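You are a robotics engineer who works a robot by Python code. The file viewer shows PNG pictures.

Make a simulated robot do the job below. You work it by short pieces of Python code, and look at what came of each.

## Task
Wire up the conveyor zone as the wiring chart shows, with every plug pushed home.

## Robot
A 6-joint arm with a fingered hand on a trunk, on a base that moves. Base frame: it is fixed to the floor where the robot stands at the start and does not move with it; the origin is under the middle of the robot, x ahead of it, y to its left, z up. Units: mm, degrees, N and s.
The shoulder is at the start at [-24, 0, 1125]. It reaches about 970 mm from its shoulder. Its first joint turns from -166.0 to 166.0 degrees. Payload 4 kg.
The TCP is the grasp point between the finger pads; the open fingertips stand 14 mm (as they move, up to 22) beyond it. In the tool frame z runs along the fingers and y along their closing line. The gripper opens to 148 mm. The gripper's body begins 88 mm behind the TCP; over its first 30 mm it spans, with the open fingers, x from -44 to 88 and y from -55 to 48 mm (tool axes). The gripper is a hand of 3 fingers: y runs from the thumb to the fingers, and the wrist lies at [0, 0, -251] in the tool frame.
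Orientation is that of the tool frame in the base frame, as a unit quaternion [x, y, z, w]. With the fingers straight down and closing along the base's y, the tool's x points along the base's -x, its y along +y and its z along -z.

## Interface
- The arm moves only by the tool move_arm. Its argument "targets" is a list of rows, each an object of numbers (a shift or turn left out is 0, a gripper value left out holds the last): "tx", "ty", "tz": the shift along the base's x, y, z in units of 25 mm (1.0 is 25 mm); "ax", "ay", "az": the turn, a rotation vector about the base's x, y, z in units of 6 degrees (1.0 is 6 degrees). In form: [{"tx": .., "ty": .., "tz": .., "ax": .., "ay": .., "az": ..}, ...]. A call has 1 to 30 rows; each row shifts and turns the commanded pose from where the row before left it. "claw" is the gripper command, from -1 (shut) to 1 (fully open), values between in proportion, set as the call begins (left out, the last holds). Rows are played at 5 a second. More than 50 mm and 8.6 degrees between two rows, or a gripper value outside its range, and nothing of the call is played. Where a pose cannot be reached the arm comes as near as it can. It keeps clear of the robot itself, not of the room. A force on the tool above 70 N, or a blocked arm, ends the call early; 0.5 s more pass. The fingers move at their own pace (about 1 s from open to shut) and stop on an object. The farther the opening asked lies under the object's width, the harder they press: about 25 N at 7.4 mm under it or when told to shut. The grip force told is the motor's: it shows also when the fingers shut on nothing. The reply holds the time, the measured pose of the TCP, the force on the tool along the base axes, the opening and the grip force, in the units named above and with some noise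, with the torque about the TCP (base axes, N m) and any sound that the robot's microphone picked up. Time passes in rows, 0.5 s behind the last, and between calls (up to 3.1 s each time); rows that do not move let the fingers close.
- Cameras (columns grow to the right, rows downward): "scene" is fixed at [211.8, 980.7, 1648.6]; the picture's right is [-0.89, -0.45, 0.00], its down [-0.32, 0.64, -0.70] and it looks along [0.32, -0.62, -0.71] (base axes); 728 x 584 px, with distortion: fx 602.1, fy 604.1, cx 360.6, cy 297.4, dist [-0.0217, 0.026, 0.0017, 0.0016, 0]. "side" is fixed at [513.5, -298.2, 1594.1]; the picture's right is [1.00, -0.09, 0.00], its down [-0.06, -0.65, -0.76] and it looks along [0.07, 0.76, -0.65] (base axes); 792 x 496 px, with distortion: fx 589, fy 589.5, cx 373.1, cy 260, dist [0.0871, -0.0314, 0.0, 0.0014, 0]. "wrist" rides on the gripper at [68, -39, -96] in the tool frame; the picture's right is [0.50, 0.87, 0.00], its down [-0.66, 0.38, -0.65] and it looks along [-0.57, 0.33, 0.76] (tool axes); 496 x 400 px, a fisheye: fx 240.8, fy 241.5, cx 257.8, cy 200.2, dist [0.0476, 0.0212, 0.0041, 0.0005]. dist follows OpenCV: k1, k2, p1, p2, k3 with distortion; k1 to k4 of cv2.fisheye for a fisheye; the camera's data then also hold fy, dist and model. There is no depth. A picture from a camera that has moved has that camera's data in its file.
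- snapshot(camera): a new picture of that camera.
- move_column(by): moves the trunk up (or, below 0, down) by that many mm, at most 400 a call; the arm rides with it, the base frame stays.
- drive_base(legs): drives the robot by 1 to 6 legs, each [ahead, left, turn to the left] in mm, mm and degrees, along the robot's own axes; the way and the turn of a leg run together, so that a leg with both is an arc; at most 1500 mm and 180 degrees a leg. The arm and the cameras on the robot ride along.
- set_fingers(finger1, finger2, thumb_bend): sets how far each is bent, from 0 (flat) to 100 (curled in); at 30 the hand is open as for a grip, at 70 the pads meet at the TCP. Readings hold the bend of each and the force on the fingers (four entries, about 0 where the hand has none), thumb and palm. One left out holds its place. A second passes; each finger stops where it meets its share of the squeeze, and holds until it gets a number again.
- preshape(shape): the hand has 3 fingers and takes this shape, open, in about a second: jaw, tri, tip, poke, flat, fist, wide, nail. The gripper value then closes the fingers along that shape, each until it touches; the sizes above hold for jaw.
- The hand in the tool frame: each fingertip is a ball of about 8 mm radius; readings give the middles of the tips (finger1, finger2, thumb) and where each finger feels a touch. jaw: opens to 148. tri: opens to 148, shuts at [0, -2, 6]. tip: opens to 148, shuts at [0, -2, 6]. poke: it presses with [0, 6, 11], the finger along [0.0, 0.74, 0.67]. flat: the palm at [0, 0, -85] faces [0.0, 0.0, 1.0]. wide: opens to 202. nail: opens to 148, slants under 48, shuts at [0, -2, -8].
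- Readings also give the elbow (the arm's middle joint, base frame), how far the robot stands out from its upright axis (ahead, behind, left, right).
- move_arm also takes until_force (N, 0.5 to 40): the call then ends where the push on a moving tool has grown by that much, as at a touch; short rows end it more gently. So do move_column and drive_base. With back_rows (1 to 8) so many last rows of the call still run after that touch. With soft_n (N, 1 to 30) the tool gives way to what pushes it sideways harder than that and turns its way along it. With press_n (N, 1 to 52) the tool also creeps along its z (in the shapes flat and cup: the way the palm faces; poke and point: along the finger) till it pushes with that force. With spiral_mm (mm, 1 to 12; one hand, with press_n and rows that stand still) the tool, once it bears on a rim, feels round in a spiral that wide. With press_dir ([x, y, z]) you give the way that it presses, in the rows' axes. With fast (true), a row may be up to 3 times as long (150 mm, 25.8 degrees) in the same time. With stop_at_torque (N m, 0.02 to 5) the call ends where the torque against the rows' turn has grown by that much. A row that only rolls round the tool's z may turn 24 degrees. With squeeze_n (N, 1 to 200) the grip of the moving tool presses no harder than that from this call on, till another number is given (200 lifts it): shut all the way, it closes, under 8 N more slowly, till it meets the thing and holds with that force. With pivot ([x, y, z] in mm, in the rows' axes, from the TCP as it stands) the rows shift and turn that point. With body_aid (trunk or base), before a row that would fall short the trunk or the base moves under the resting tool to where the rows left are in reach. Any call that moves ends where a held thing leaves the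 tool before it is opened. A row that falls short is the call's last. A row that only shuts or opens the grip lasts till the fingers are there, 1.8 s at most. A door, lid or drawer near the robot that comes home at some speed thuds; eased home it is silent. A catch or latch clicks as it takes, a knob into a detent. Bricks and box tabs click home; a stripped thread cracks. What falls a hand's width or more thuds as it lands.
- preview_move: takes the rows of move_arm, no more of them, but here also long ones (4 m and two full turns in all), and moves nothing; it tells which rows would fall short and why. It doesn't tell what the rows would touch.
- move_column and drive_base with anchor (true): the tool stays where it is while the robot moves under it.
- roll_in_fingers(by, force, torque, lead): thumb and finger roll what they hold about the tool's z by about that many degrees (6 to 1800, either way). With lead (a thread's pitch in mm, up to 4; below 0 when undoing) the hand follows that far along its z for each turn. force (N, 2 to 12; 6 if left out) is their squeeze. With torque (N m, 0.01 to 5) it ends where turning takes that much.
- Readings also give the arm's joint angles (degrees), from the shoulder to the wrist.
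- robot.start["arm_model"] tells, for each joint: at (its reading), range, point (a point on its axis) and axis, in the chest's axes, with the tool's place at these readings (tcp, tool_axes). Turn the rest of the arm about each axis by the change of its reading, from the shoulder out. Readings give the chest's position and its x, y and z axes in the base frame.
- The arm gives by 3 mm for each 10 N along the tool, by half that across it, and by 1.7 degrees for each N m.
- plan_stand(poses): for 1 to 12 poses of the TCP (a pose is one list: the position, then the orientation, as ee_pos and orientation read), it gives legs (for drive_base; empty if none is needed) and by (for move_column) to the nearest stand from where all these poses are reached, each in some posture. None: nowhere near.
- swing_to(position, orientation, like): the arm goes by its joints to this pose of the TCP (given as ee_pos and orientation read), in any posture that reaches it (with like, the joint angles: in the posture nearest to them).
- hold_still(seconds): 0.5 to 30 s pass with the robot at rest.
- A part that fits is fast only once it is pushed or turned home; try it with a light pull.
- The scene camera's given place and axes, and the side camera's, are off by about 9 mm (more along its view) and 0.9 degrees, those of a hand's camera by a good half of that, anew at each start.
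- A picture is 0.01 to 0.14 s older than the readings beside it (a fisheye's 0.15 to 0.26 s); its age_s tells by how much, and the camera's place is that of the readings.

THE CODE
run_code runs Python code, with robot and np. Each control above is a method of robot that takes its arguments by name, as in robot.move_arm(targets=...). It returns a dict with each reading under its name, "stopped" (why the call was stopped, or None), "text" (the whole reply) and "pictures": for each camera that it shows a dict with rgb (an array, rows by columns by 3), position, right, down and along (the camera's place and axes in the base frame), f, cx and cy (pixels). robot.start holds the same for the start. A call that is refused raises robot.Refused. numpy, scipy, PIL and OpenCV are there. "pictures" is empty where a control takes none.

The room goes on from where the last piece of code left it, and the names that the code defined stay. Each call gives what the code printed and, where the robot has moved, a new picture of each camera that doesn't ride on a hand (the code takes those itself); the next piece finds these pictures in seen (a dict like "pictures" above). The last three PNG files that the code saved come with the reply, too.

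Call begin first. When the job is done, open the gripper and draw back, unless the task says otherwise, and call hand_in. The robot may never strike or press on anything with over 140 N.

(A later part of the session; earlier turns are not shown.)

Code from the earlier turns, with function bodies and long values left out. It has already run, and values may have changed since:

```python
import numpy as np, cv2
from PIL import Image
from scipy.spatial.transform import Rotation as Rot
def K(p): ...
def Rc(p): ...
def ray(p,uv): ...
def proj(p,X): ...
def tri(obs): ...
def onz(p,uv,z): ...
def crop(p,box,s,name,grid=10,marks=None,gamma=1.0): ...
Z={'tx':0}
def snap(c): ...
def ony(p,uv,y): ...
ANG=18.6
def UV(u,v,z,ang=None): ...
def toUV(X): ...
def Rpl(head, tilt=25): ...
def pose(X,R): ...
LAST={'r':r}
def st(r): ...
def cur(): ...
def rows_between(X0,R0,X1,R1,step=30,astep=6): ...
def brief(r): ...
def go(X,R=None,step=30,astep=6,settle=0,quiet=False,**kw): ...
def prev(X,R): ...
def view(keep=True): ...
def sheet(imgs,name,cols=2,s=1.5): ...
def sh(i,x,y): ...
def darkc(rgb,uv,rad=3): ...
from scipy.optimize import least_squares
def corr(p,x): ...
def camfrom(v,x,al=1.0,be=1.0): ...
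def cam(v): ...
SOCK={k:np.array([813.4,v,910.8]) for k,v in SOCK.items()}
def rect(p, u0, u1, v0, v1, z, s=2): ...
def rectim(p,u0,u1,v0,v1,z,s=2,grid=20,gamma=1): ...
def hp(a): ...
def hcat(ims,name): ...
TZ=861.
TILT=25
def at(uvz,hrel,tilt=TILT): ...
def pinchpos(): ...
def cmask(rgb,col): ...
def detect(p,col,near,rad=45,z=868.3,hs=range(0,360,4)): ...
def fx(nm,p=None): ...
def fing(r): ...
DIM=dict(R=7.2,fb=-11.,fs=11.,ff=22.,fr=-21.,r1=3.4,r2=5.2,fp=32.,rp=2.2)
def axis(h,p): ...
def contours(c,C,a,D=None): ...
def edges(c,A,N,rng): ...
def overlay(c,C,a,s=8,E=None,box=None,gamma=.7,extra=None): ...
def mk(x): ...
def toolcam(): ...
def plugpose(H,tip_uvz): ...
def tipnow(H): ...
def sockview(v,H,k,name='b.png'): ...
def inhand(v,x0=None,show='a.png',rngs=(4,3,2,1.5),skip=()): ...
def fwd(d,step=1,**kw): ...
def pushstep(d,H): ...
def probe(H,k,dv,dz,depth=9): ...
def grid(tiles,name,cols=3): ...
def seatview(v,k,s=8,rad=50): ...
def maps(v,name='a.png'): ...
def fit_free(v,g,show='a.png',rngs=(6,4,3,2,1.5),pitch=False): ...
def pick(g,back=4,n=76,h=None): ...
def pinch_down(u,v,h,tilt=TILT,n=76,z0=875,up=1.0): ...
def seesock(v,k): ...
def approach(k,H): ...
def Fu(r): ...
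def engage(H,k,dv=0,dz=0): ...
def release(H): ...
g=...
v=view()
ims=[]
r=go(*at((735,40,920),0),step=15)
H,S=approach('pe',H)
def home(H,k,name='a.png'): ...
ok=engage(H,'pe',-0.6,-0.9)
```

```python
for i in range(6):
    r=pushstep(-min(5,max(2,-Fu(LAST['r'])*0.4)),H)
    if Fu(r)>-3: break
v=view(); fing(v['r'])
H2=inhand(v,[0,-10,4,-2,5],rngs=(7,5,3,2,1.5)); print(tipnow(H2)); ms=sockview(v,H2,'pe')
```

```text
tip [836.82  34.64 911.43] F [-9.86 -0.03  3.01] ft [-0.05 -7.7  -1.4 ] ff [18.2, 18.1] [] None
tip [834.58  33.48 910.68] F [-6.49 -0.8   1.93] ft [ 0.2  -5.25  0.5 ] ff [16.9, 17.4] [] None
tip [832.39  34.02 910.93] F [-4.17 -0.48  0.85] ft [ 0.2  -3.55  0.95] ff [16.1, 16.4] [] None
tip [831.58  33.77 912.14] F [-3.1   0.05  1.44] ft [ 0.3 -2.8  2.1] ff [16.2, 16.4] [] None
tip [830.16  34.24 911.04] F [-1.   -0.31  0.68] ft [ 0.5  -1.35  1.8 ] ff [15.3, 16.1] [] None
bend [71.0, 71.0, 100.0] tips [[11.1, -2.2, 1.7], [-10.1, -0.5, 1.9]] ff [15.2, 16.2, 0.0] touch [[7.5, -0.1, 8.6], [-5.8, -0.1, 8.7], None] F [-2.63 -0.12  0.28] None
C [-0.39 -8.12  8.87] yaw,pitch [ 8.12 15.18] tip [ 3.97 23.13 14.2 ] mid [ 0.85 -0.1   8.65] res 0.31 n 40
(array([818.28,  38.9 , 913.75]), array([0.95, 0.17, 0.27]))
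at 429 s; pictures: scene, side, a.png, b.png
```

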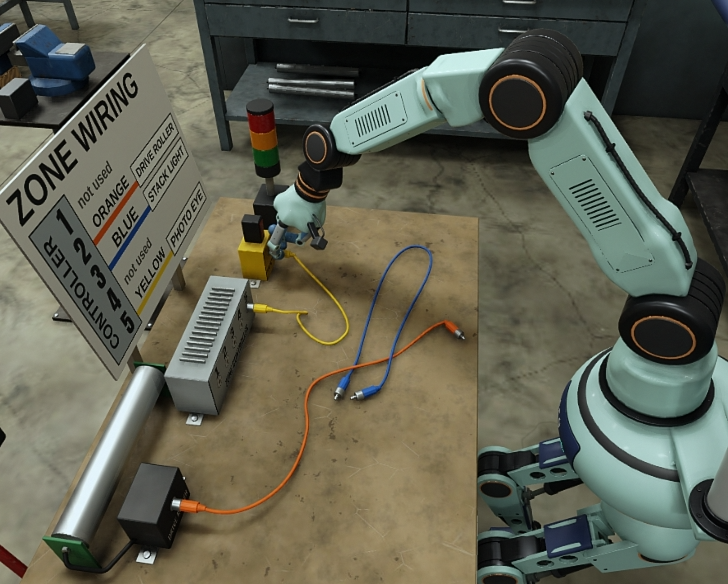

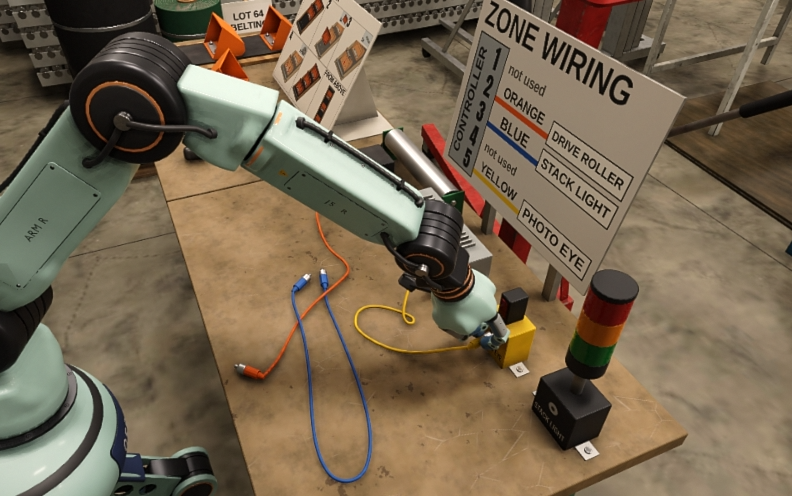

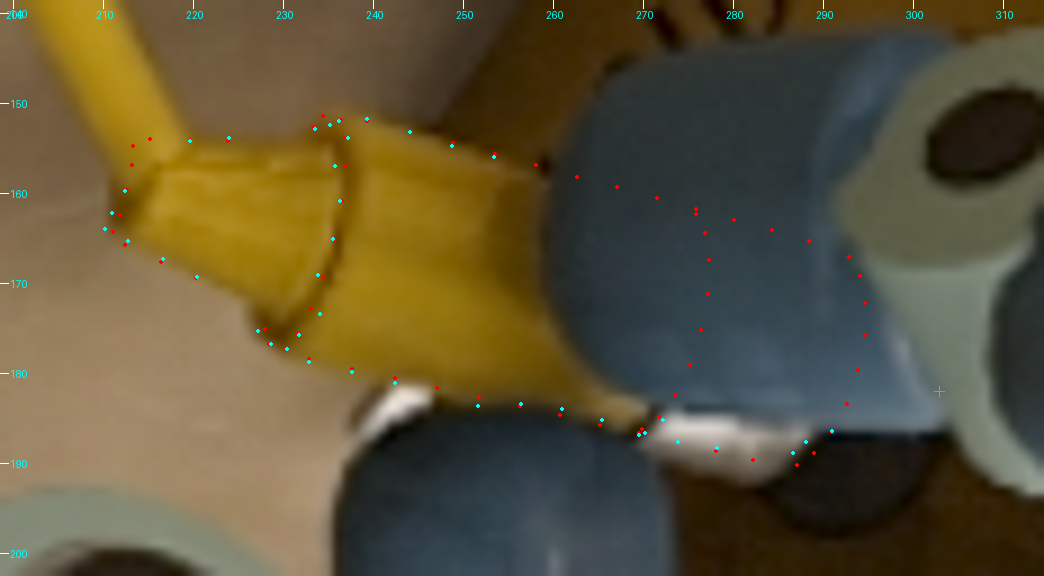

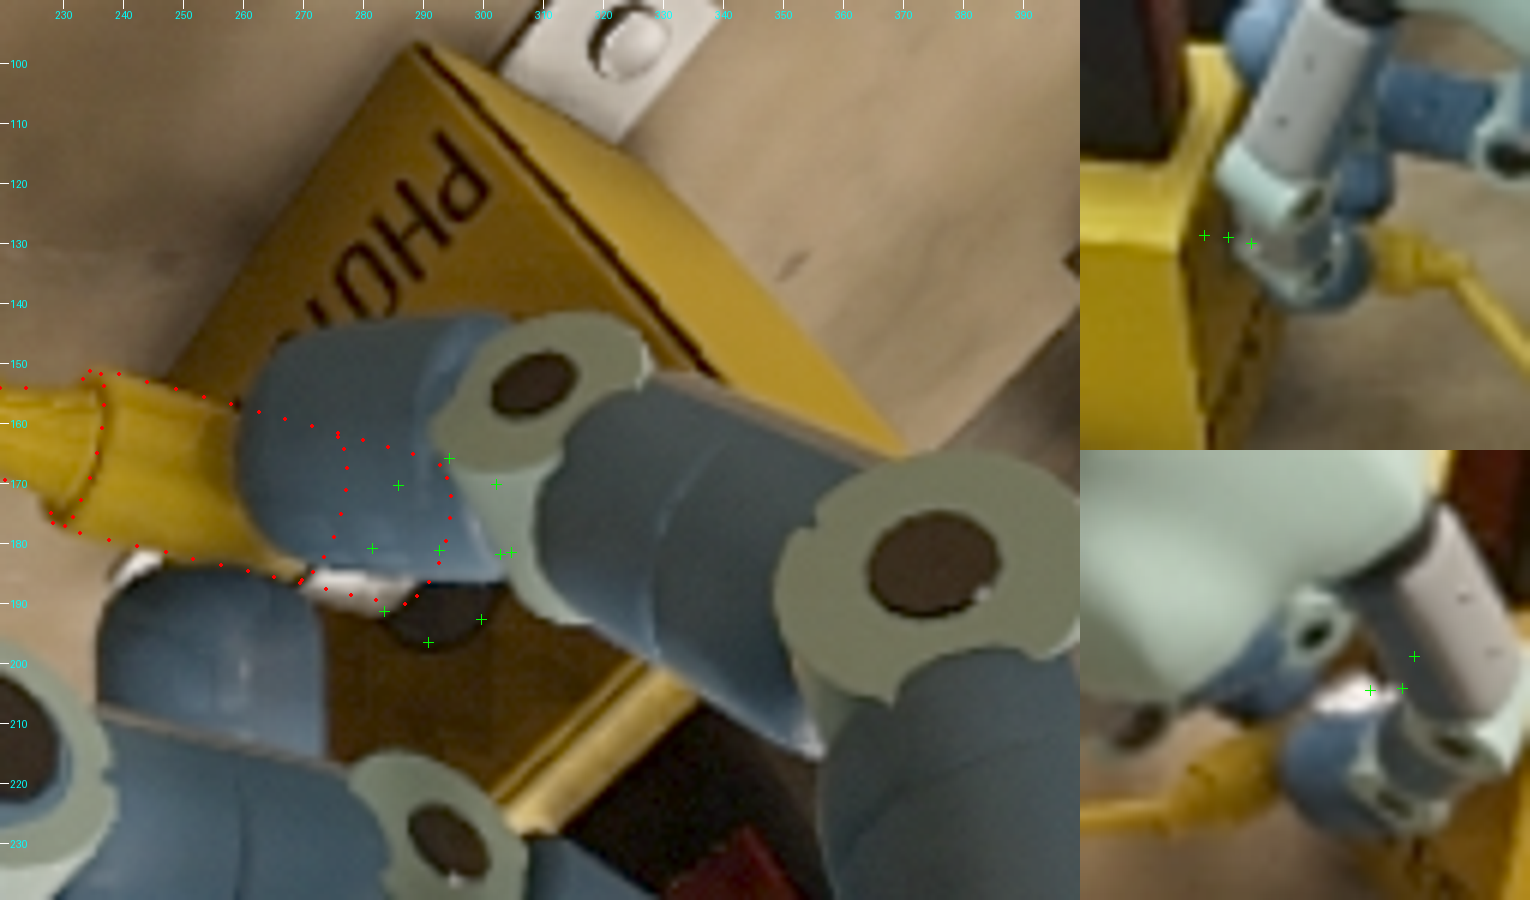

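```python
for i in range(5):
    r=pushstep(-3,H)
fing(r)
r=go(*at((745,36,905),0),step=6,until_force=6)
r=go(*at((740,36,886),0),step=6)
v=view(); H2=inhand(v,H2['x'],show='b.png')
r=st(robot.move_arm(targets=[{'tz':-0.06}]*14,until_force=3)); print(pinchpos()); fing(r)
r=st(robot.set_fingers(finger1=62,finger2=62)); fing(r)
v=view(); X,R=cur(); c0=toUV(X+R@H2['C']); print(c0,pinchpos())
g,e=fit_free(v,(c0[0],c0[1],5))
```

```text
tip [827.66  33.71 911.24] F [ 2.32  0.47 -0.02] ft [ 0.75 -0.15  2.65] ff [15.1, 15.1] [] None
tip [825.59  33.73 910.66] F [ 3.93  0.55 -0.2 ] ft [0.35 1.95 3.1 ] ff [14.6, 14.8] [] None
tip [823.39  33.82 910.23] F [ 6.44  0.5  -0.12] ft [0.3  2.75 3.55] ff [14.0, 13.7] [] None
tip [818.82  34.35 910.71] F [ 0.81 -0.11 -0.4 ] ft [-0.15  1.45  3.15] ff [12.3, 12.5] [] None
tip [814.87  34.2  909.51] F [-0.11  0.15 -0.31] ft [-0.15  1.45  3.15] ff [12.3, 12.5] [] None
bend [70.0, 70.0, 100.0] tips [[9.3, 1.4, 2.8], [-9.6, 1.5, 3.5]] ff [12.3, 12.5, 0.1] touch [[6.4, 3.3, 11.3], [-6.8, 4.1, 10.7], None] F [-0.11  0.15 -0.31] None
t 436.8 uvz [735.75  35.48 909.  ] F [-0.44  0.89  1.1 ] J [24.2, 21.0, 0.0, 103.0, 33.2, 26.7, -50.6] stop None []
t 438.0 uvz [728.25  36.74 886.5 ] F [-0.22 -0.03 -0.6 ] J [23.9, 22.3, 0.0, 105.0, 35.1, 23.5, -52.7] stop None []
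C [-0.85 -6.8  10.52] yaw,pitch [5.64 9.04] tip [ 2.25 23.83 19.25] mid [ 0.35  3.3  11.1 ] res 0.31 n 29
[738.97  36.11 876.44]
bend [70.0, 71.0, 100.0] tips [[9.3, 1.4, 2.8], [-9.6, 1.5, 3.5]] ff [13.4, 14.5, 0.0] touch [[7.3, 3.5, 10.4], [-6.2, 3.1, 10.4], None] F [ 0.57 -0.19  2.2 ] stopped in row 9: the force on the tool changed by as much as was asked; the commanded pose now lies on the row's line, as far along as the tool got
bend [62.0, 62.0, 100.0] tips [[19.4, 11.4, 6.7], [-19.8, 10.7, 5.9]] ff [0.0, 0.0, 0.1] touch None F [ 0.24 -0.02  0.58] None
[726.62  35.27 865.4 ] [739.07  36.08 876.14]
free fit [723.32  35.55   8.61] res 0.42 q 69
at 442 s; pictures: scene, side, b.png, a.png
```

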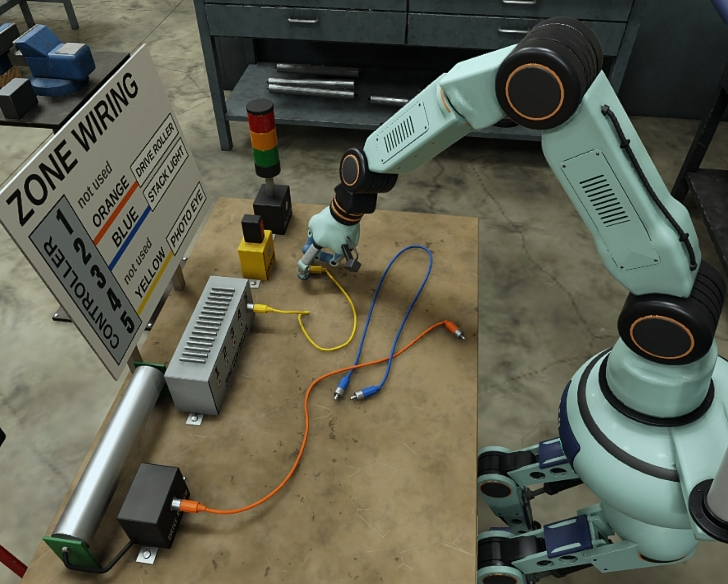

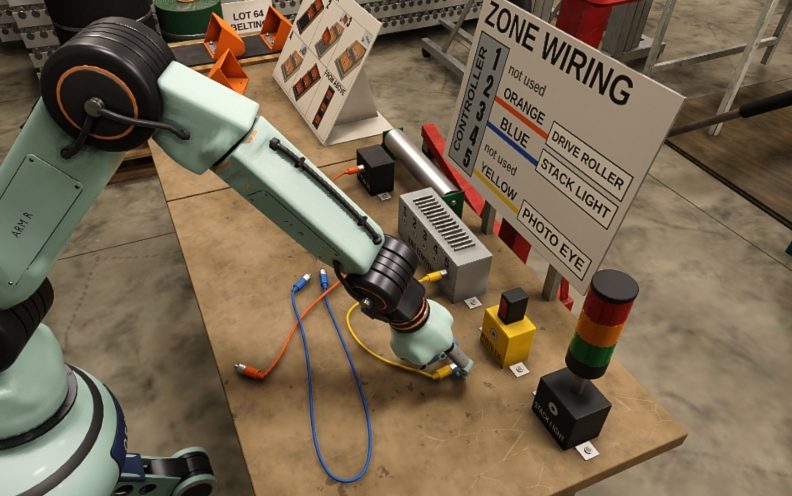

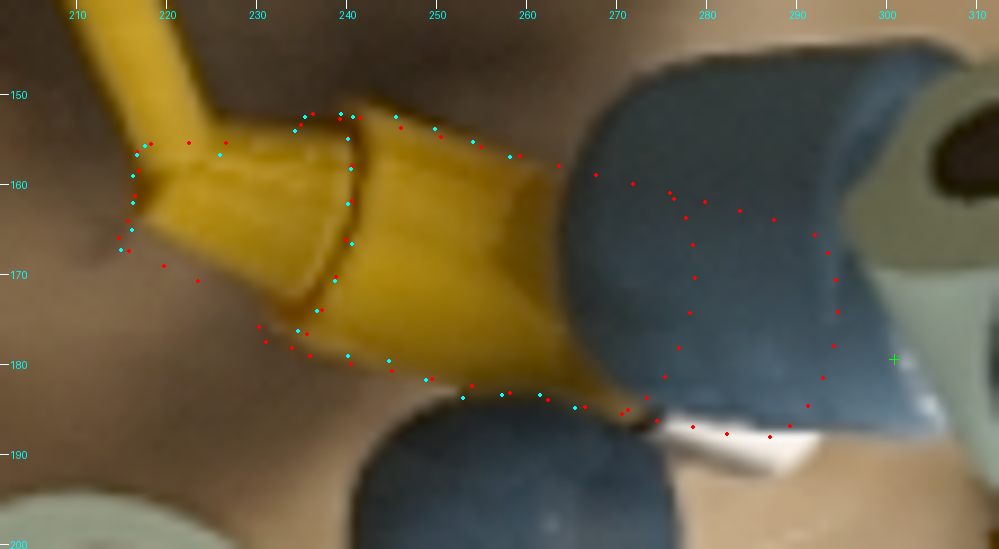

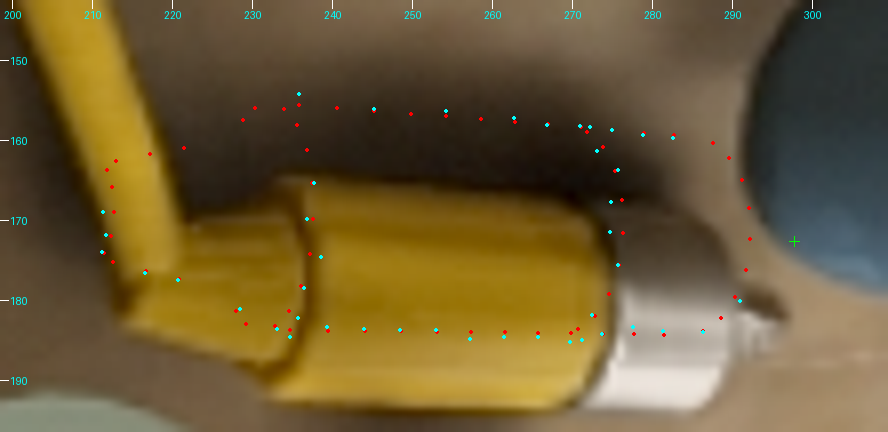

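```python
def fit_free(v,g,show='a.png',rngs=(5,3,2,1.5),dls=(0,-4,4),dfs=(0,-3,3)):
    c=cam(v); ft=np.array(v['r']['fingertips'])
    tcm=toolcam(); seg=np.array([ft[0]+t*np.array([16,10,-13.]) for t in np.linspace(0,2,10)])
    sp=proj(tcm,seg); sr=np.array([c['f']*8.6/np.linalg.norm(q-tcm['position']) for q in seg])
    mk=lambda x:(UV(x[0],x[1],TZ+7.1),axis(ANG+x[2],0))
    best=None; cs,sn_=np.cos(np.radians(g[2])),np.sin(np.radians(g[2]))
    for df in dfs:
      for dl in dls:
        x=np.array(g,float); x[:2]+=df*np.array([cs,sn_])+dl*np.array([-sn_,cs])
        for rng in rngs:
            nm,A,N=contours(c,*mk(x)); E,m=edges(c,A,N,rng)
            vis=np.array([np.all(np.linalg.norm(sp-a,axis=1)>sr+1) for a in A])
            W=(m>0.8)*vis*np.array([.5 if n in('end','rear') else 1 for n in nm])
            s=least_squares(lambda x:((contours(c,*mk(x))[1]-E)*N).sum(1)*W,x,loss='cauchy',f_scale=.7); x=s.x
        q=np.sum(np.minimum(m,5)*(W>0)*(np.abs(s.fun)<.8))
        if best is None or q>best[0]: best=(q,x,np.median(np.abs(s.fun[W>0])),E[W>0])
    q,x,e,E=best; print('free fit',x,'res %.2f q %.0f'%(e,q))
    im=overlay(c,*mk(x),8,E)
    if show: im.save(show)
    return x,q
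def depth_in_pinch(H,r):
    ft=np.array(r['fingertips'])[:2].mean(0); d=H['C']-ft; dn=np.array([0,-H['a'][2],H['a'][1]])
    return 'plug axis %.1f below the tips, pinch %.1f behind body middle'%(d@dn,d@H['a'])
def pick(g,back=3.5,h=None,up=0.6):
    hh=np.radians(g[2]); u,v_=g[0]-back*np.cos(hh),g[1]-back*np.sin(hh); h=g[2] if h is None else h
    r=go(*at((u,v_,875),h),step=8,quiet=True,settle=1)
    if max(abs(b-62) for b in r['bend'][:2])>1: r=st(robot.set_fingers(finger1=62,finger2=62))
    r=st(robot.move_arm(targets=[{'tz':-0.04}]*10,until_force=3)); print('touch at',pinchpos(),r['finger forces'][:2],bool(r['stopped']))
    r=st(robot.move_arm(targets=[{'tz':up/25},Z]))
    r=st(robot.set_fingers(finger1=75,finger2=75)); fing(r)
    r=st(robot.move_arm(targets=[{'tz':-0.04}]*6+[Z]*2)); fing(r)
    r=st(robot.set_fingers(finger1=79,finger2=79)); fing(r)
    r=st(robot.move_arm(targets=[{'tz':0.15}]*6)); fing(r)
    return r
v=view(); g,q=fit_free(v,(724,30,8),show='b.png')
if q>120:
    r=pick(g); v=view(); H=inhand(v); print(depth_in_pinch(H,v['r']))
```

```text
free fit [727.49  29.46   6.49] res 0.52 q 219
touch at [723.65  28.69 869.56] [2.0, 0.7] True
bend [67.0, 69.0, 100.0] tips [[12.9, 4.9, 5.2], [-11.2, 4.5, 3.2]] ff [8.1, 6.8, 0.0] touch [[8.5, 3.4, 7.6], [-6.4, 3.5, 5.3], None] F [ 0.76 -0.02  2.71] None
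bend [67.0, 69.0, 100.0] tips [[12.9, 4.9, 5.2], [-11.2, 4.5, 3.2]] ff [7.9, 6.0, 0.0] touch [[9.3, 3.3, 7.7], [-4.9, 3.0, 5.9], None] F [0.16 0.16 2.  ] stopped in row 7: the held thing left the tool; the commanded pose is now the measured one
bend [68.0, 71.0, 100.0] tips [[13.2, 2.9, 4.3], [-10.5, 1.6, 3.4]] ff [11.6, 9.8, 0.0] touch [[8.6, 2.1, 6.2], [-4.3, 0.5, 5.8], None] F [0.69 0.24 3.55] None
bend [68.0, 71.0, 100.0] tips [[13.2, 2.9, 4.3], [-10.5, 1.6, 3.4]] ff [9.2, 8.9, 0.0] touch [[7.8, 2.2, 4.3], [-4.8, 1.0, 5.4], None] F [0.44 0.38 0.3 ] None
C [1.05 3.14 6.57] yaw,pitch [-5.9  -0.03] tip [-2.23 31.98 20.03] mid [1.2 1.4 5.2] res 0.39 n 45
plug axis 2.1 below the tips, pinch 2.0 behind body middle
at 453 s; pictures: scene, side, b.png, a.png
```

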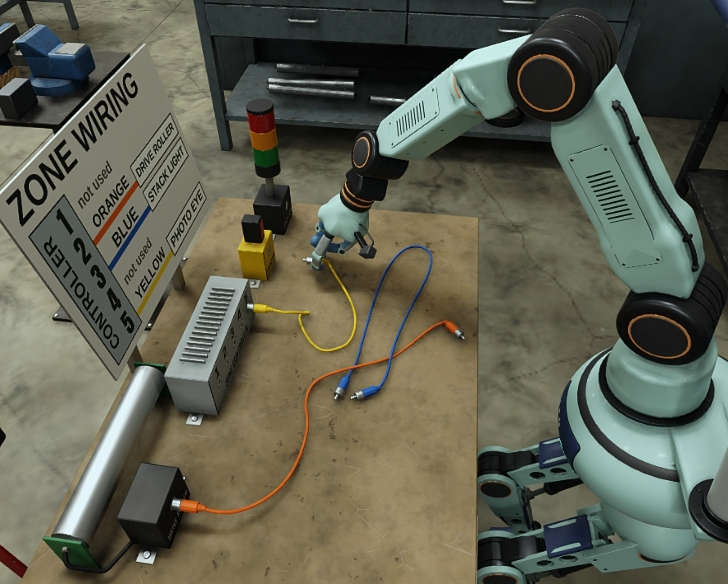

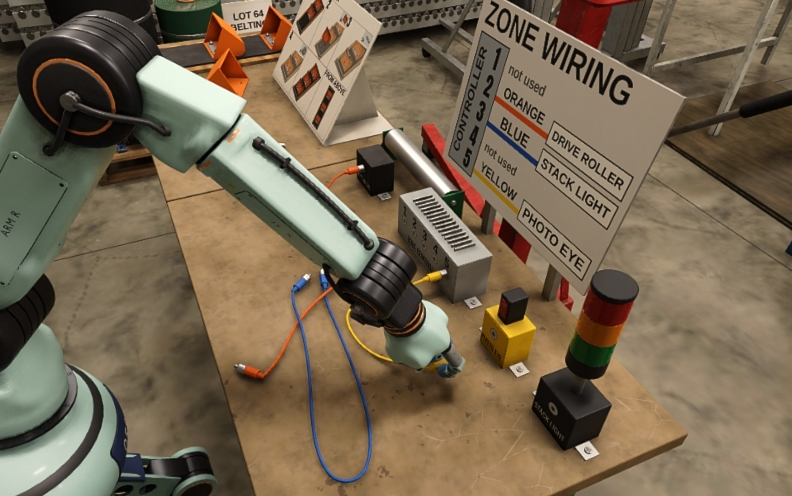

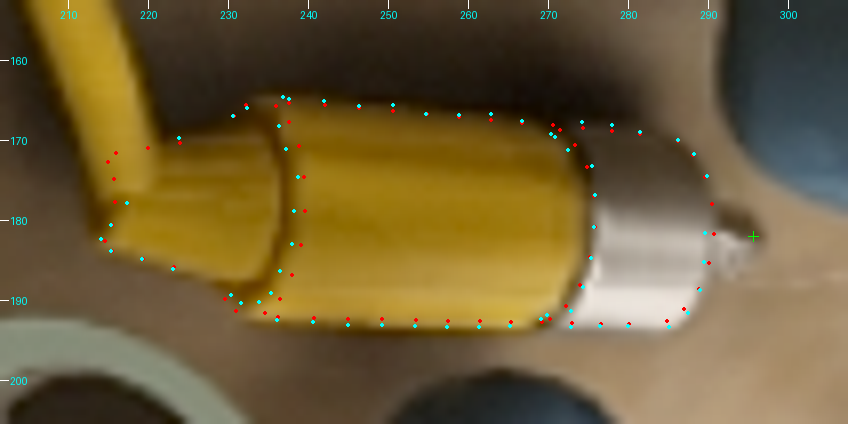

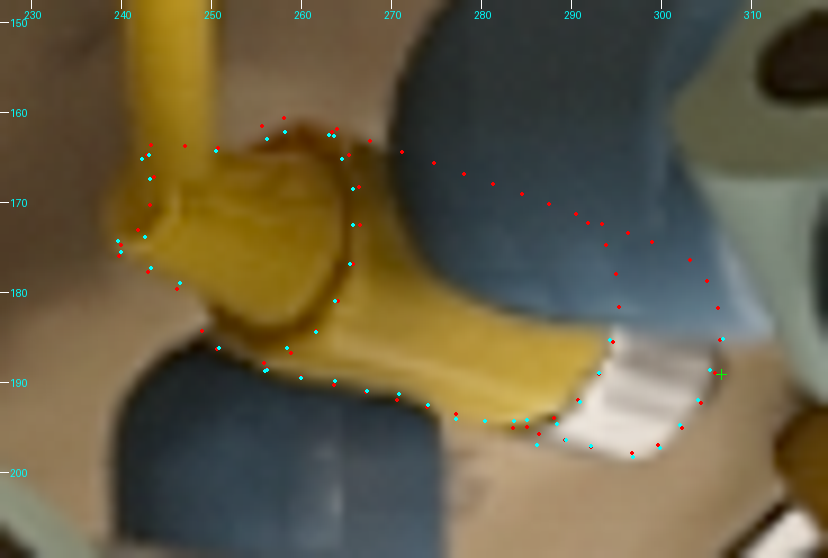

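```python
PD=2.5
def plugpose(H,tip_uvz):
    R=Rpl(ANG,TILT); a=R@H['a']; tgt=axis(ANG,-PD); ax=np.cross(a,tgt); R=Rot.from_rotvec(ax/np.linalg.norm(ax)*np.arcsin(np.linalg.norm(ax))).as_matrix()@R
    return UV(*tip_uvz)-R@(H['C']+H['a']*DIM['fp']),R
r=st(robot.set_fingers(finger1=82,finger2=82)); fing(r)
v=view(); H=inhand(v,H['x'],show=None); print(depth_in_pinch(H,v['r']))
H,S=approach('pe',H); print(depth_in_pinch(H,LAST['r']))
```

```text
bend [69.0, 71.0, 100.0] tips [[12.7, 1.7, 4.2], [-10.5, -1.3, 2.0]] ff [9.9, 9.6, 0.0] touch [[7.7, 0.2, 4.8], [-5.0, -0.9, 5.0], None] F [ 0.12  0.21 -0.08] None
C [1.19 1.63 6.  ] yaw,pitch [-7.07 -2.46] tip [-2.74 29.81 20.65] mid [ 1.85 -0.55  5.1 ] res 0.38 n 42
plug axis 1.9 below the tips, pinch 2.6 behind body middle
t 456.2 uvz [755.05  40.8  909.2 ] F [ 0.22 -0.29  0.1 ] J [23.8, 23.8, 0.0, 97.8, 33.9, 31.1, -56.4] stop None []
bend [69.0, 71.0, 100.0] tips [[12.7, 1.7, 4.2], [-10.5, -1.3, 2.0]] ff [10.0, 9.6, 0.0] touch [[7.5, 0.0, 4.5], [-4.8, -1.0, 4.6], None] F [ 0.06  0.34 -0.28] None
C [0.8  1.95 6.23] yaw,pitch [-8.34 -1.65] tip [-3.84 30.24 20.44] mid [ 1.35 -0.5   4.55] res 0.37 n 43
socket seen [ 0.   -2.61 -0.59] px [-3.02  1.71]
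plug axis 2.0 below the tips, pinch 3.0 behind body middle
at 457 s; pictures: scene, side, a.png
```

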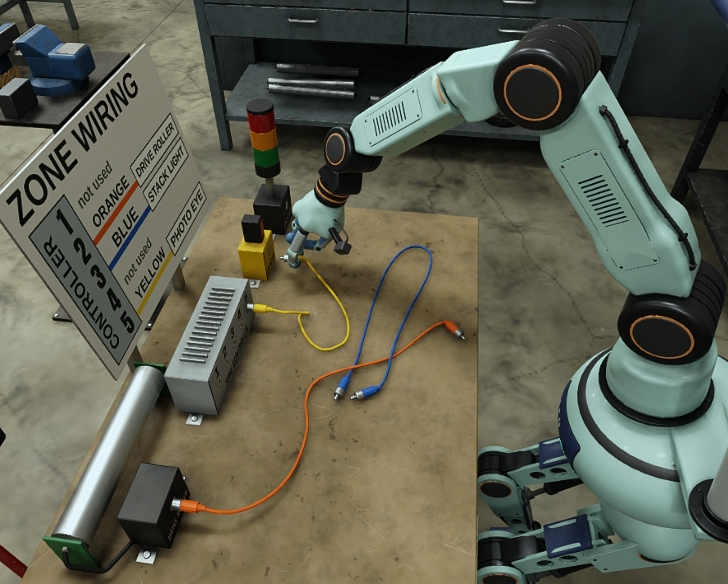

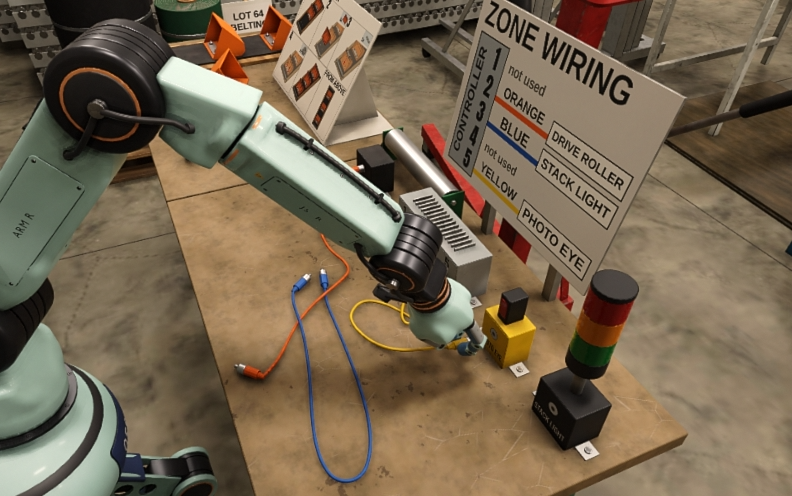

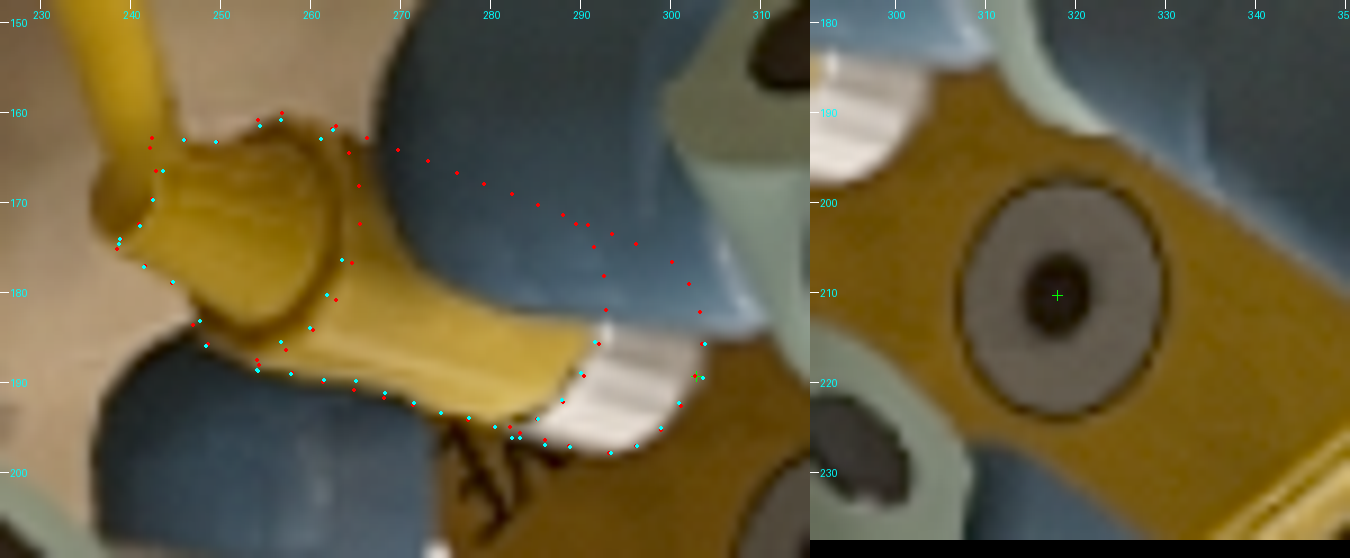

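```python
def ftu(r):
    X,R=cur(); return toUV(X+R@np.array(r['fingertips'])[:2].mean(0))[0]
def insert(H,k,dv,dz,name='a.png'):
    r=probe(H,k,dv,dz); u0=[ftu(r)]
    r=pushstep(3,H); u0.append(ftu(r))
    r=st(robot.set_fingers(finger1=82,finger2=82)); fing(r); u0=np.mean(u0+[ftu(r)])
    tiles=[];sn=0
    for i in range(16):
        r=pushstep(2,H); adv=ftu(r)-u0
        if sn or 'snap' in r['text']: sn+=1
        vv=view(); tiles.append(crop(cam(vv),(220,145,320,210),5,None,10,None,.45)); print('     adv %.1f'%adv,vv['r'].get('touch')[:2] if vv['r'].get('touch') else None)
        if not sn and 'snap' in vv['r']['text']: sn=1
        if r['stopped'] or Fu(r)<-16.5 or sn>=5 or (sn>=3 and Fu(r)<-12.5): break
        if not sn and (adv>6 or (adv>4 and Fu(r)>-9)): print('sliding?'); break
    grid(tiles[-12:],name,4)
    print('snap',sn); return sn
sn=insert(H,'pe',-1.6,-0.6)
```

```text
probe -1.6 -0.6 tip [ 2.37 -0.33 -1.83] F [-1.19  0.04  0.49] contact u 1.6 True
tip [819.07  33.96 909.42] F [-4.4   0.22  0.46] ft [ 2.5  -0.75  1.65] ff [10.7, 10.3] [] None
bend [69.0, 72.0, 100.0] tips [[12.4, -1.3, 2.6], [-9.3, -2.3, 0.3]] ff [12.8, 12.5, 0.0] touch [[9.4, -2.0, 4.2], [-4.5, -3.0, 4.5], None] F [-4.02  0.28  0.4 ] None
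tip [820.27  35.35 910.72] F [-5.   -0.06  0.64] ft [ 1.7  -2.8   2.25] ff [12.7, 12.6] [] None
     adv 0.1 [[9.4, -3.5, 3.6], [-4.8, -4.1, 5.4]]
tip [821.    36.89 910.22] F [-6.47  0.43  0.84] ft [ 2.1  -3.4   1.85] ff [12.7, 12.5] [] None
     adv 0.1 [[9.6, -2.6, 3.5], [-5.2, -3.6, 5.6]]
tip [822.86  34.9  910.42] F [-7.96  0.07  0.74] ft [ 2.5 -4.3  2. ] ff [12.8, 12.7] [] None
     adv 1.2 [[8.7, -4.4, 3.0], [-4.1, -5.0, 5.2]]
tip [823.29  36.96 910.02] F [-9.19  0.24  0.65] ft [ 2.2 -4.2  1.6] ff [13.2, 13.1] [] None
     adv 1.6 [[8.3, -4.9, 2.6], [-3.8, -6.4, 4.0]]
tip [824.61  35.13 909.48] F [-10.73   0.17   0.75] ft [ 2.3  -5.35 -0.05] ff [13.4, 13.0] [] None
     adv 1.2 [[8.9, -5.2, 3.0], [-3.0, -6.7, 3.7]]
tip [826.    35.5  909.98] F [-11.81  -0.02   1.02] ft [ 2.3  -6.5   0.45] ff [13.5, 13.3] [] None
     adv 1.7 [[9.4, -6.2, 3.0], [-2.7, -7.2, 3.7]]
tip [828.1   35.95 909.88] F [-13.02   0.45   0.69] ft [ 2.9  -7.3   0.35] ff [13.6, 13.6] [] None
     adv 3.0 [[9.8, -5.7, 1.6], [-3.7, -7.9, 4.1]]
tip [832.04  35.34 909.58] F [-9.98  0.55  0.67] ft [ 2.9  -7.1  -0.25] ff [13.6, 14.4] ['heard: snap'] None
     adv 6.9 [[10.0, -7.2, 1.7], [-4.4, -7.7, 4.8]]
tip [832.6   36.14 909.64] F [-10.75  -0.12   0.62] ft [ 2.9  -7.1  -0.25] ff [13.4, 14.3] [] None
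     adv 7.4 [[9.3, -6.5, 2.2], [-3.5, -8.0, 3.7]]
tip [834.33  35.33 909.78] F [-13.41  -0.73  -0.36] ft [ 3.05 -7.55  0.1 ] ff [12.9, 14.6] [] None
     adv 8.9 [[9.0, -6.7, 1.3], [-3.8, -8.5, 4.0]]
snap 3
at 480 s; pictures: scene, side, a.png
```

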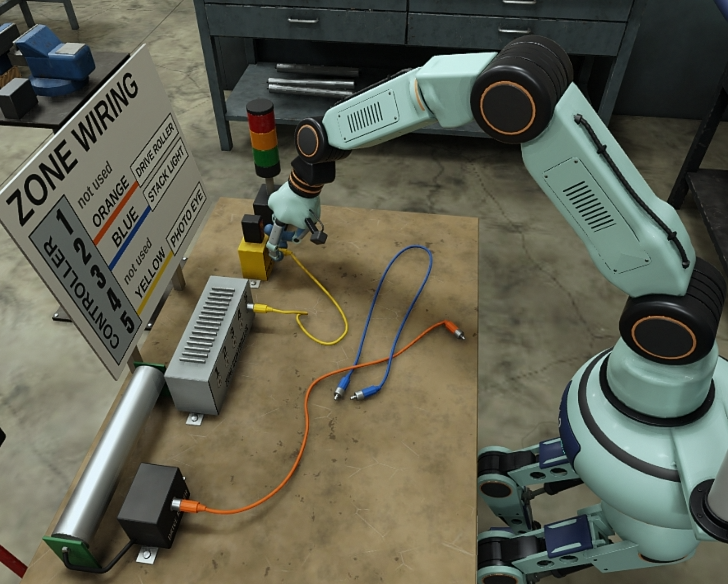

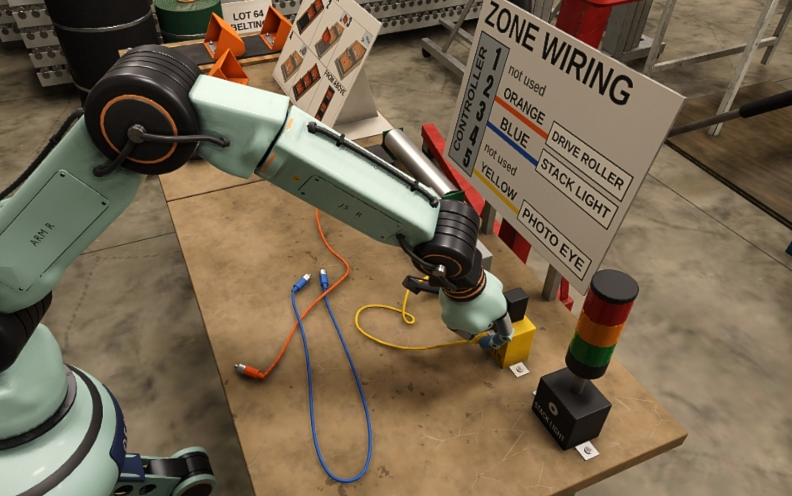

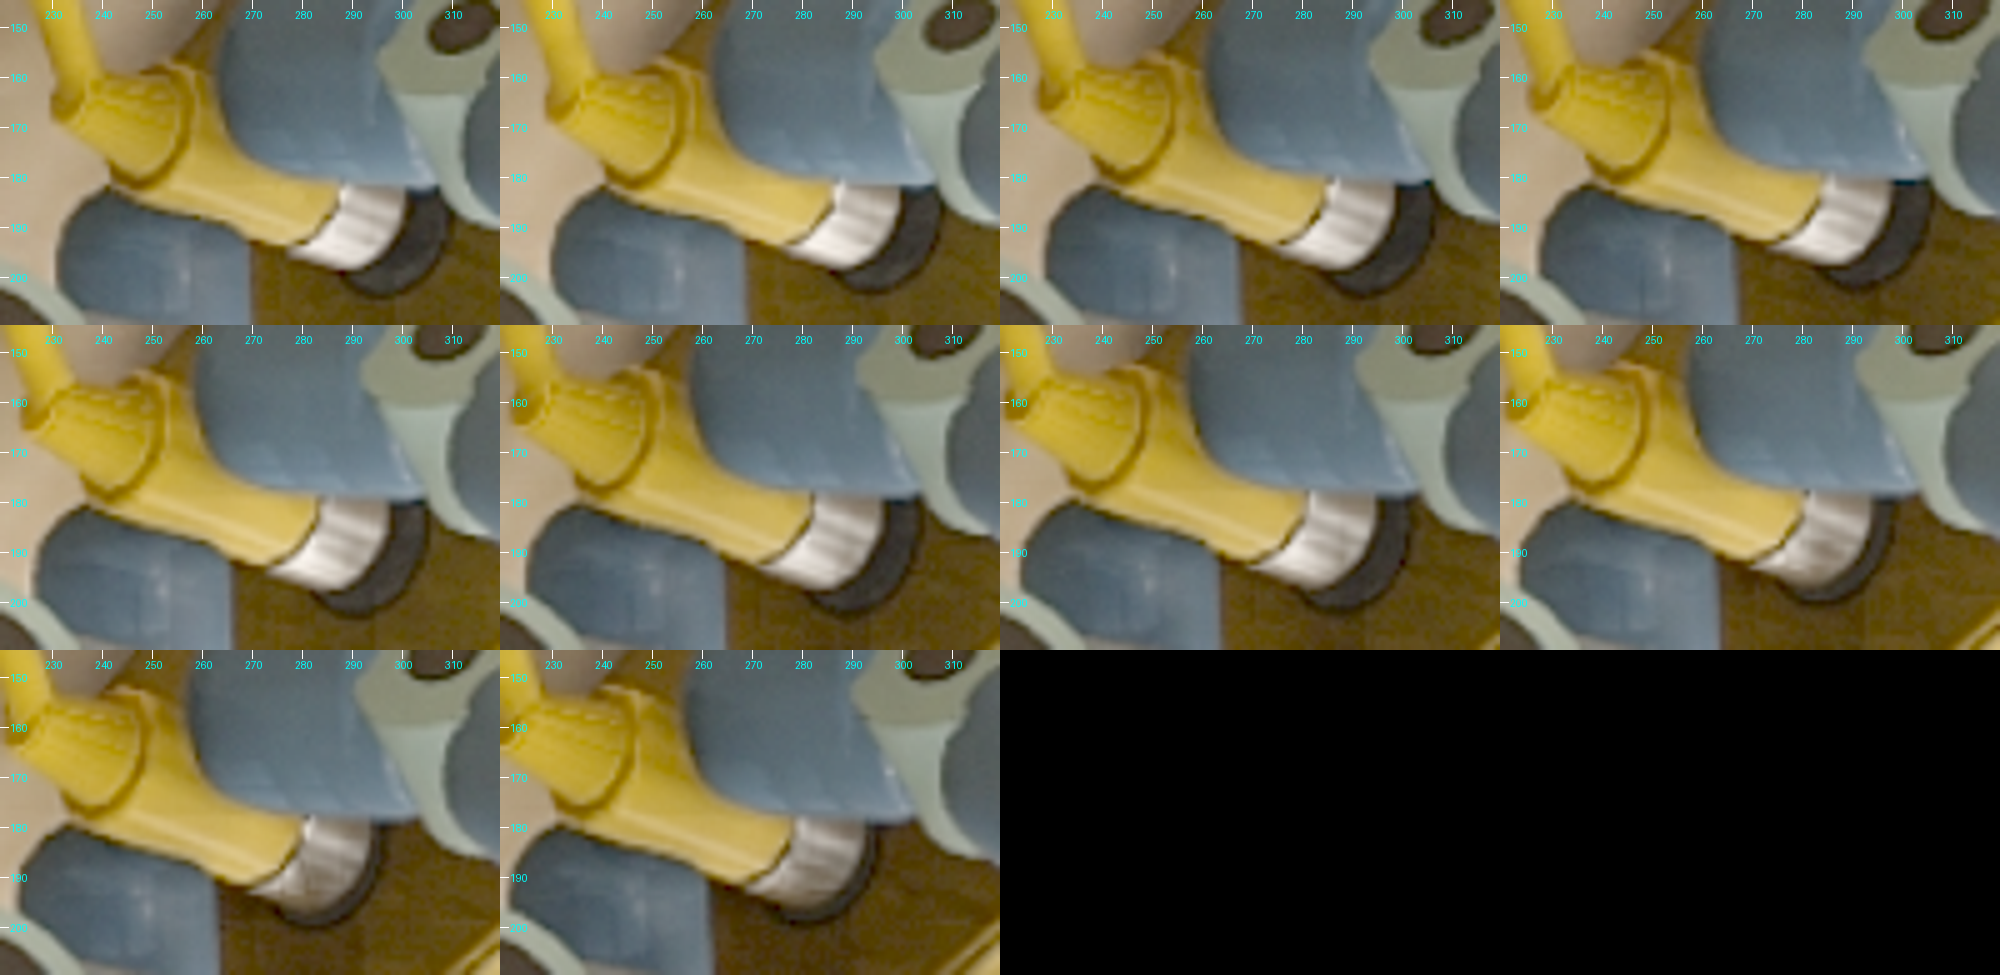

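```python
print(LAST['r']['finger forces'])
r=release(H)
v=view(); hcat(seatview(v,'pe'),'b.png')
r=go(*at((700,100,1020),20),step=25)
r=go(*at((620,260,1000),50),step=25)
v=view(); 
hcat([rectim(cam(v),440,720,100,400,868,2.5,20),rectim(fx('scene',v['scene']),440,720,100,400,868,2.5,20)],'a.png')
```

```text
[12.8, 14.6, 0.0, 0.1, 0.0, 0.1]
tip [831.4   37.04 910.48] F [-6.83 -0.2   0.19] ft [ 2.35 -6.15  0.4 ] ff [12.8, 14.2] [] None
tip [829.66  36.77 908.72] F [-3.35 -0.02 -0.09] ft [ 1.7  -3.85  1.85] ff [13.0, 14.5] [] None
tip [828.4   35.84 909.98] F [-2.   -0.18 -0.34] ft [ 2.35 -2.7   1.6 ] ff [12.5, 14.4] [] None
tip [826.03  35.69 909.08] F [-0.29 -0.31  1.31] ft [ 2.05 -2.    1.95] ff [12.4, 14.3] [] None
bend [67.0, 69.0, 100.0] tips [[10.1, 9.1, 6.5], [-13.5, -2.1, 3.2]] ff [3.0, 1.3, 0.0] touch [[5.1, 7.6, 9.2], [-7.5, -2.1, 5.4], None] F [-3.68  4.18  1.86] None
tip [825.09  38.77 910.13] F [1.84 2.5  1.4 ] ft [-4.5   0.5   4.75] ff [5.5, 2.5] [] stopped in row 5: the held thing left the tool; the commanded pose is now the measured one
bend [64.0, 64.0, 100.0] tips [[16.5, 9.9, 6.0], [-16.2, 9.2, 5.8]] ff [0.0, 1.1, 0.0] touch [None, [-31.7, 25.0, -5.1], None] F [0.18 0.26 0.17] None
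tip [818.27  37.91 909.31] F [ 0.05 -0.36  0.29] ft [-0.55 10.4   6.15] ff [0.0, 0.1] [] None
bend [64.0, 64.0, 100.0] tips [[16.5, 9.9, 6.0], [-17.6, 10.9, 6.3]] ff [0.0, 0.1, 0.0] touch None F [ 0.05 -0.36  0.29] None
bend [62.0, 62.0, 100.0] tips [[20.7, 11.7, 5.7], [-19.6, 11.2, 5.9]] ff [0.0, 0.1, 0.1] touch None F [ 0.3   0.07 -0.14] None
t 492.7 uvz [776.57  35.14 931.5 ] F [ 0.54  0.66 -0.3 ] J [23.7, 25.3, 0.0, 90.3, 27.8, 37.2, -51.1] stop None []
t 494.0 uvz [764.77  34.89 960.3 ] F [ 0.85 -0.29 -0.1 ] J [24.5, 22.0, 0.0, 91.0, 26.7, 39.9, -50.2] stop None []
t 496.0 uvz [ 691.39   95.88 1021.1 ] F [ 1.07 -0.57  0.  ] J [24.4, 6.4, 0.0, 105.0, 31.4, 44.5, -63.4] stop None []
t 498.0 uvz [ 612.79  253.27 1002.7 ] F [ 0.03 -0.22  0.4 ] J [10.1, -3.3, 0.0, 120.8, 34.5, 44.4, -83.7] stop None []
at 498 s; pictures: scene, side, b.png, a.png
```

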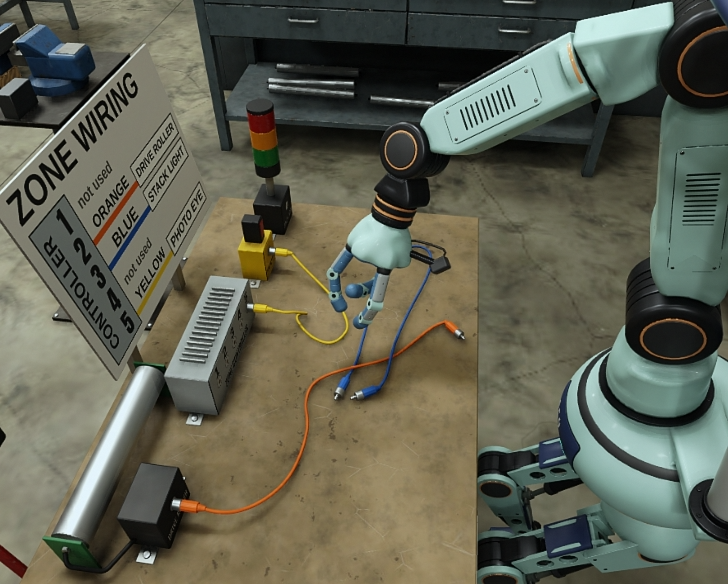

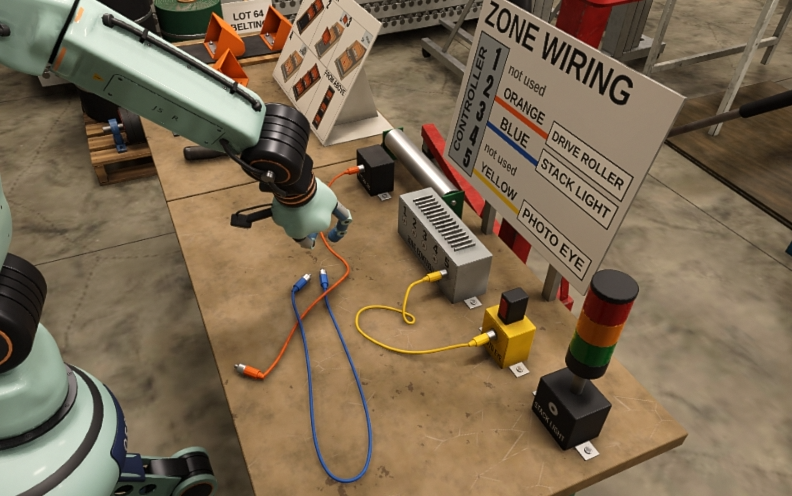

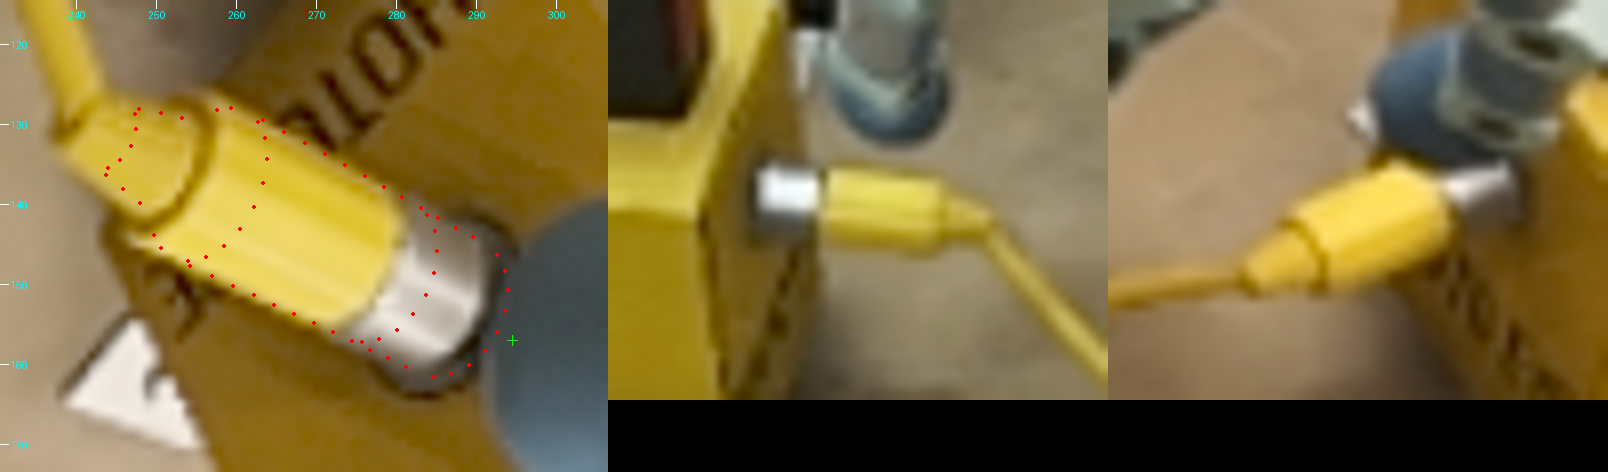

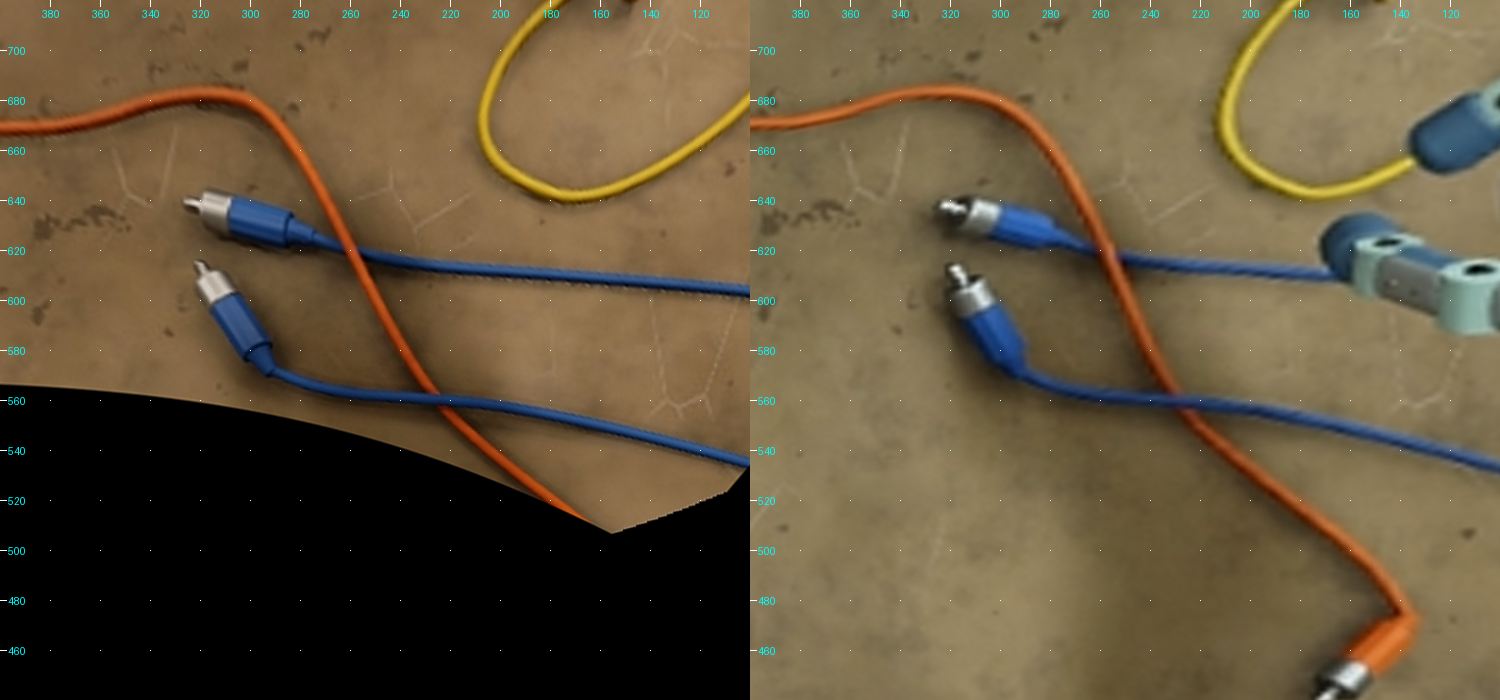

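```python
def topview(k,hrel=-110,zc=1045,du=-8,dv=0):
    R=Rpl(ANG+hrel,0); cp=UV(SOCK[k][0]+du,SOCK[k][1]+dv,zc); X=cp-R@toolcam()['position']
    return X,R
def topim(v,k,s=10):
    return rectim(cam(v),760,835,SOCK[k][1]-25,SOCK[k][1]+25,910.8,s,10,.6)
X,R=topview('pe'); print(toUV(X),prev(X,R))
r=go(UV(660,120,1040),Rpl(ANG-30,10),step=25)
r=go(X+UV(-30,0,50),R,step=25)
r=go(X,R,step=10,until_force=4)
v1=view()
X,R=topview('s5'); r=go(X+[0,0,20],R,step=25); r=go(X,R,step=10)
v2=view()
hcat([topim(v1,'pe'),topim(v2,'s5'),Image.fromarray(v1['w']['rgb'])],'a.png')
```

```text
[734.35  17.98 947.49] every row is in reach
fingertips at the last pose, as now bent (base frame): [[709.0, 239.0, 941.0], [670.0, 241.0, 941.0], [689.0, 223.0, 985.0]]
t 501.6 uvz [ 658.89  120.64 1039.5 ] F [-0.35  0.54  0.1 ] J [12.7, 4.5, 0.0, 99.8, -0.3, 56.2, 17.5] stop None []
t 504.8 uvz [704.51  16.98 999.3 ] F [-0.35 -0.41  0.4 ] J [23.4, 24.2, 0.0, 76.6, 4.3, 69.8, 85.2] stop None []
t 507.6 uvz [734.87  17.84 946.4 ] F [ 0.63  0.31 -0.1 ] J [21.7, 31.1, 0.0, 72.9, 4.1, 66.4, 86.7] stop None []
t 510.0 uvz [735.15 169.15 966.8 ] F [-0.06  0.13 -0.2 ] J [6.6, 23.3, 0.0, 82.2, 1.5, 63.9, 102.6] stop None []
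t 510.8 uvz [733.16 168.56 947.6 ] F [-0.44 -0.06 -0.5 ] J [6.7, 24.6, 0.0, 83.2, 1.5, 62.0, 102.4] stop None []
at 511 s; pictures: scene, side, a.png
```

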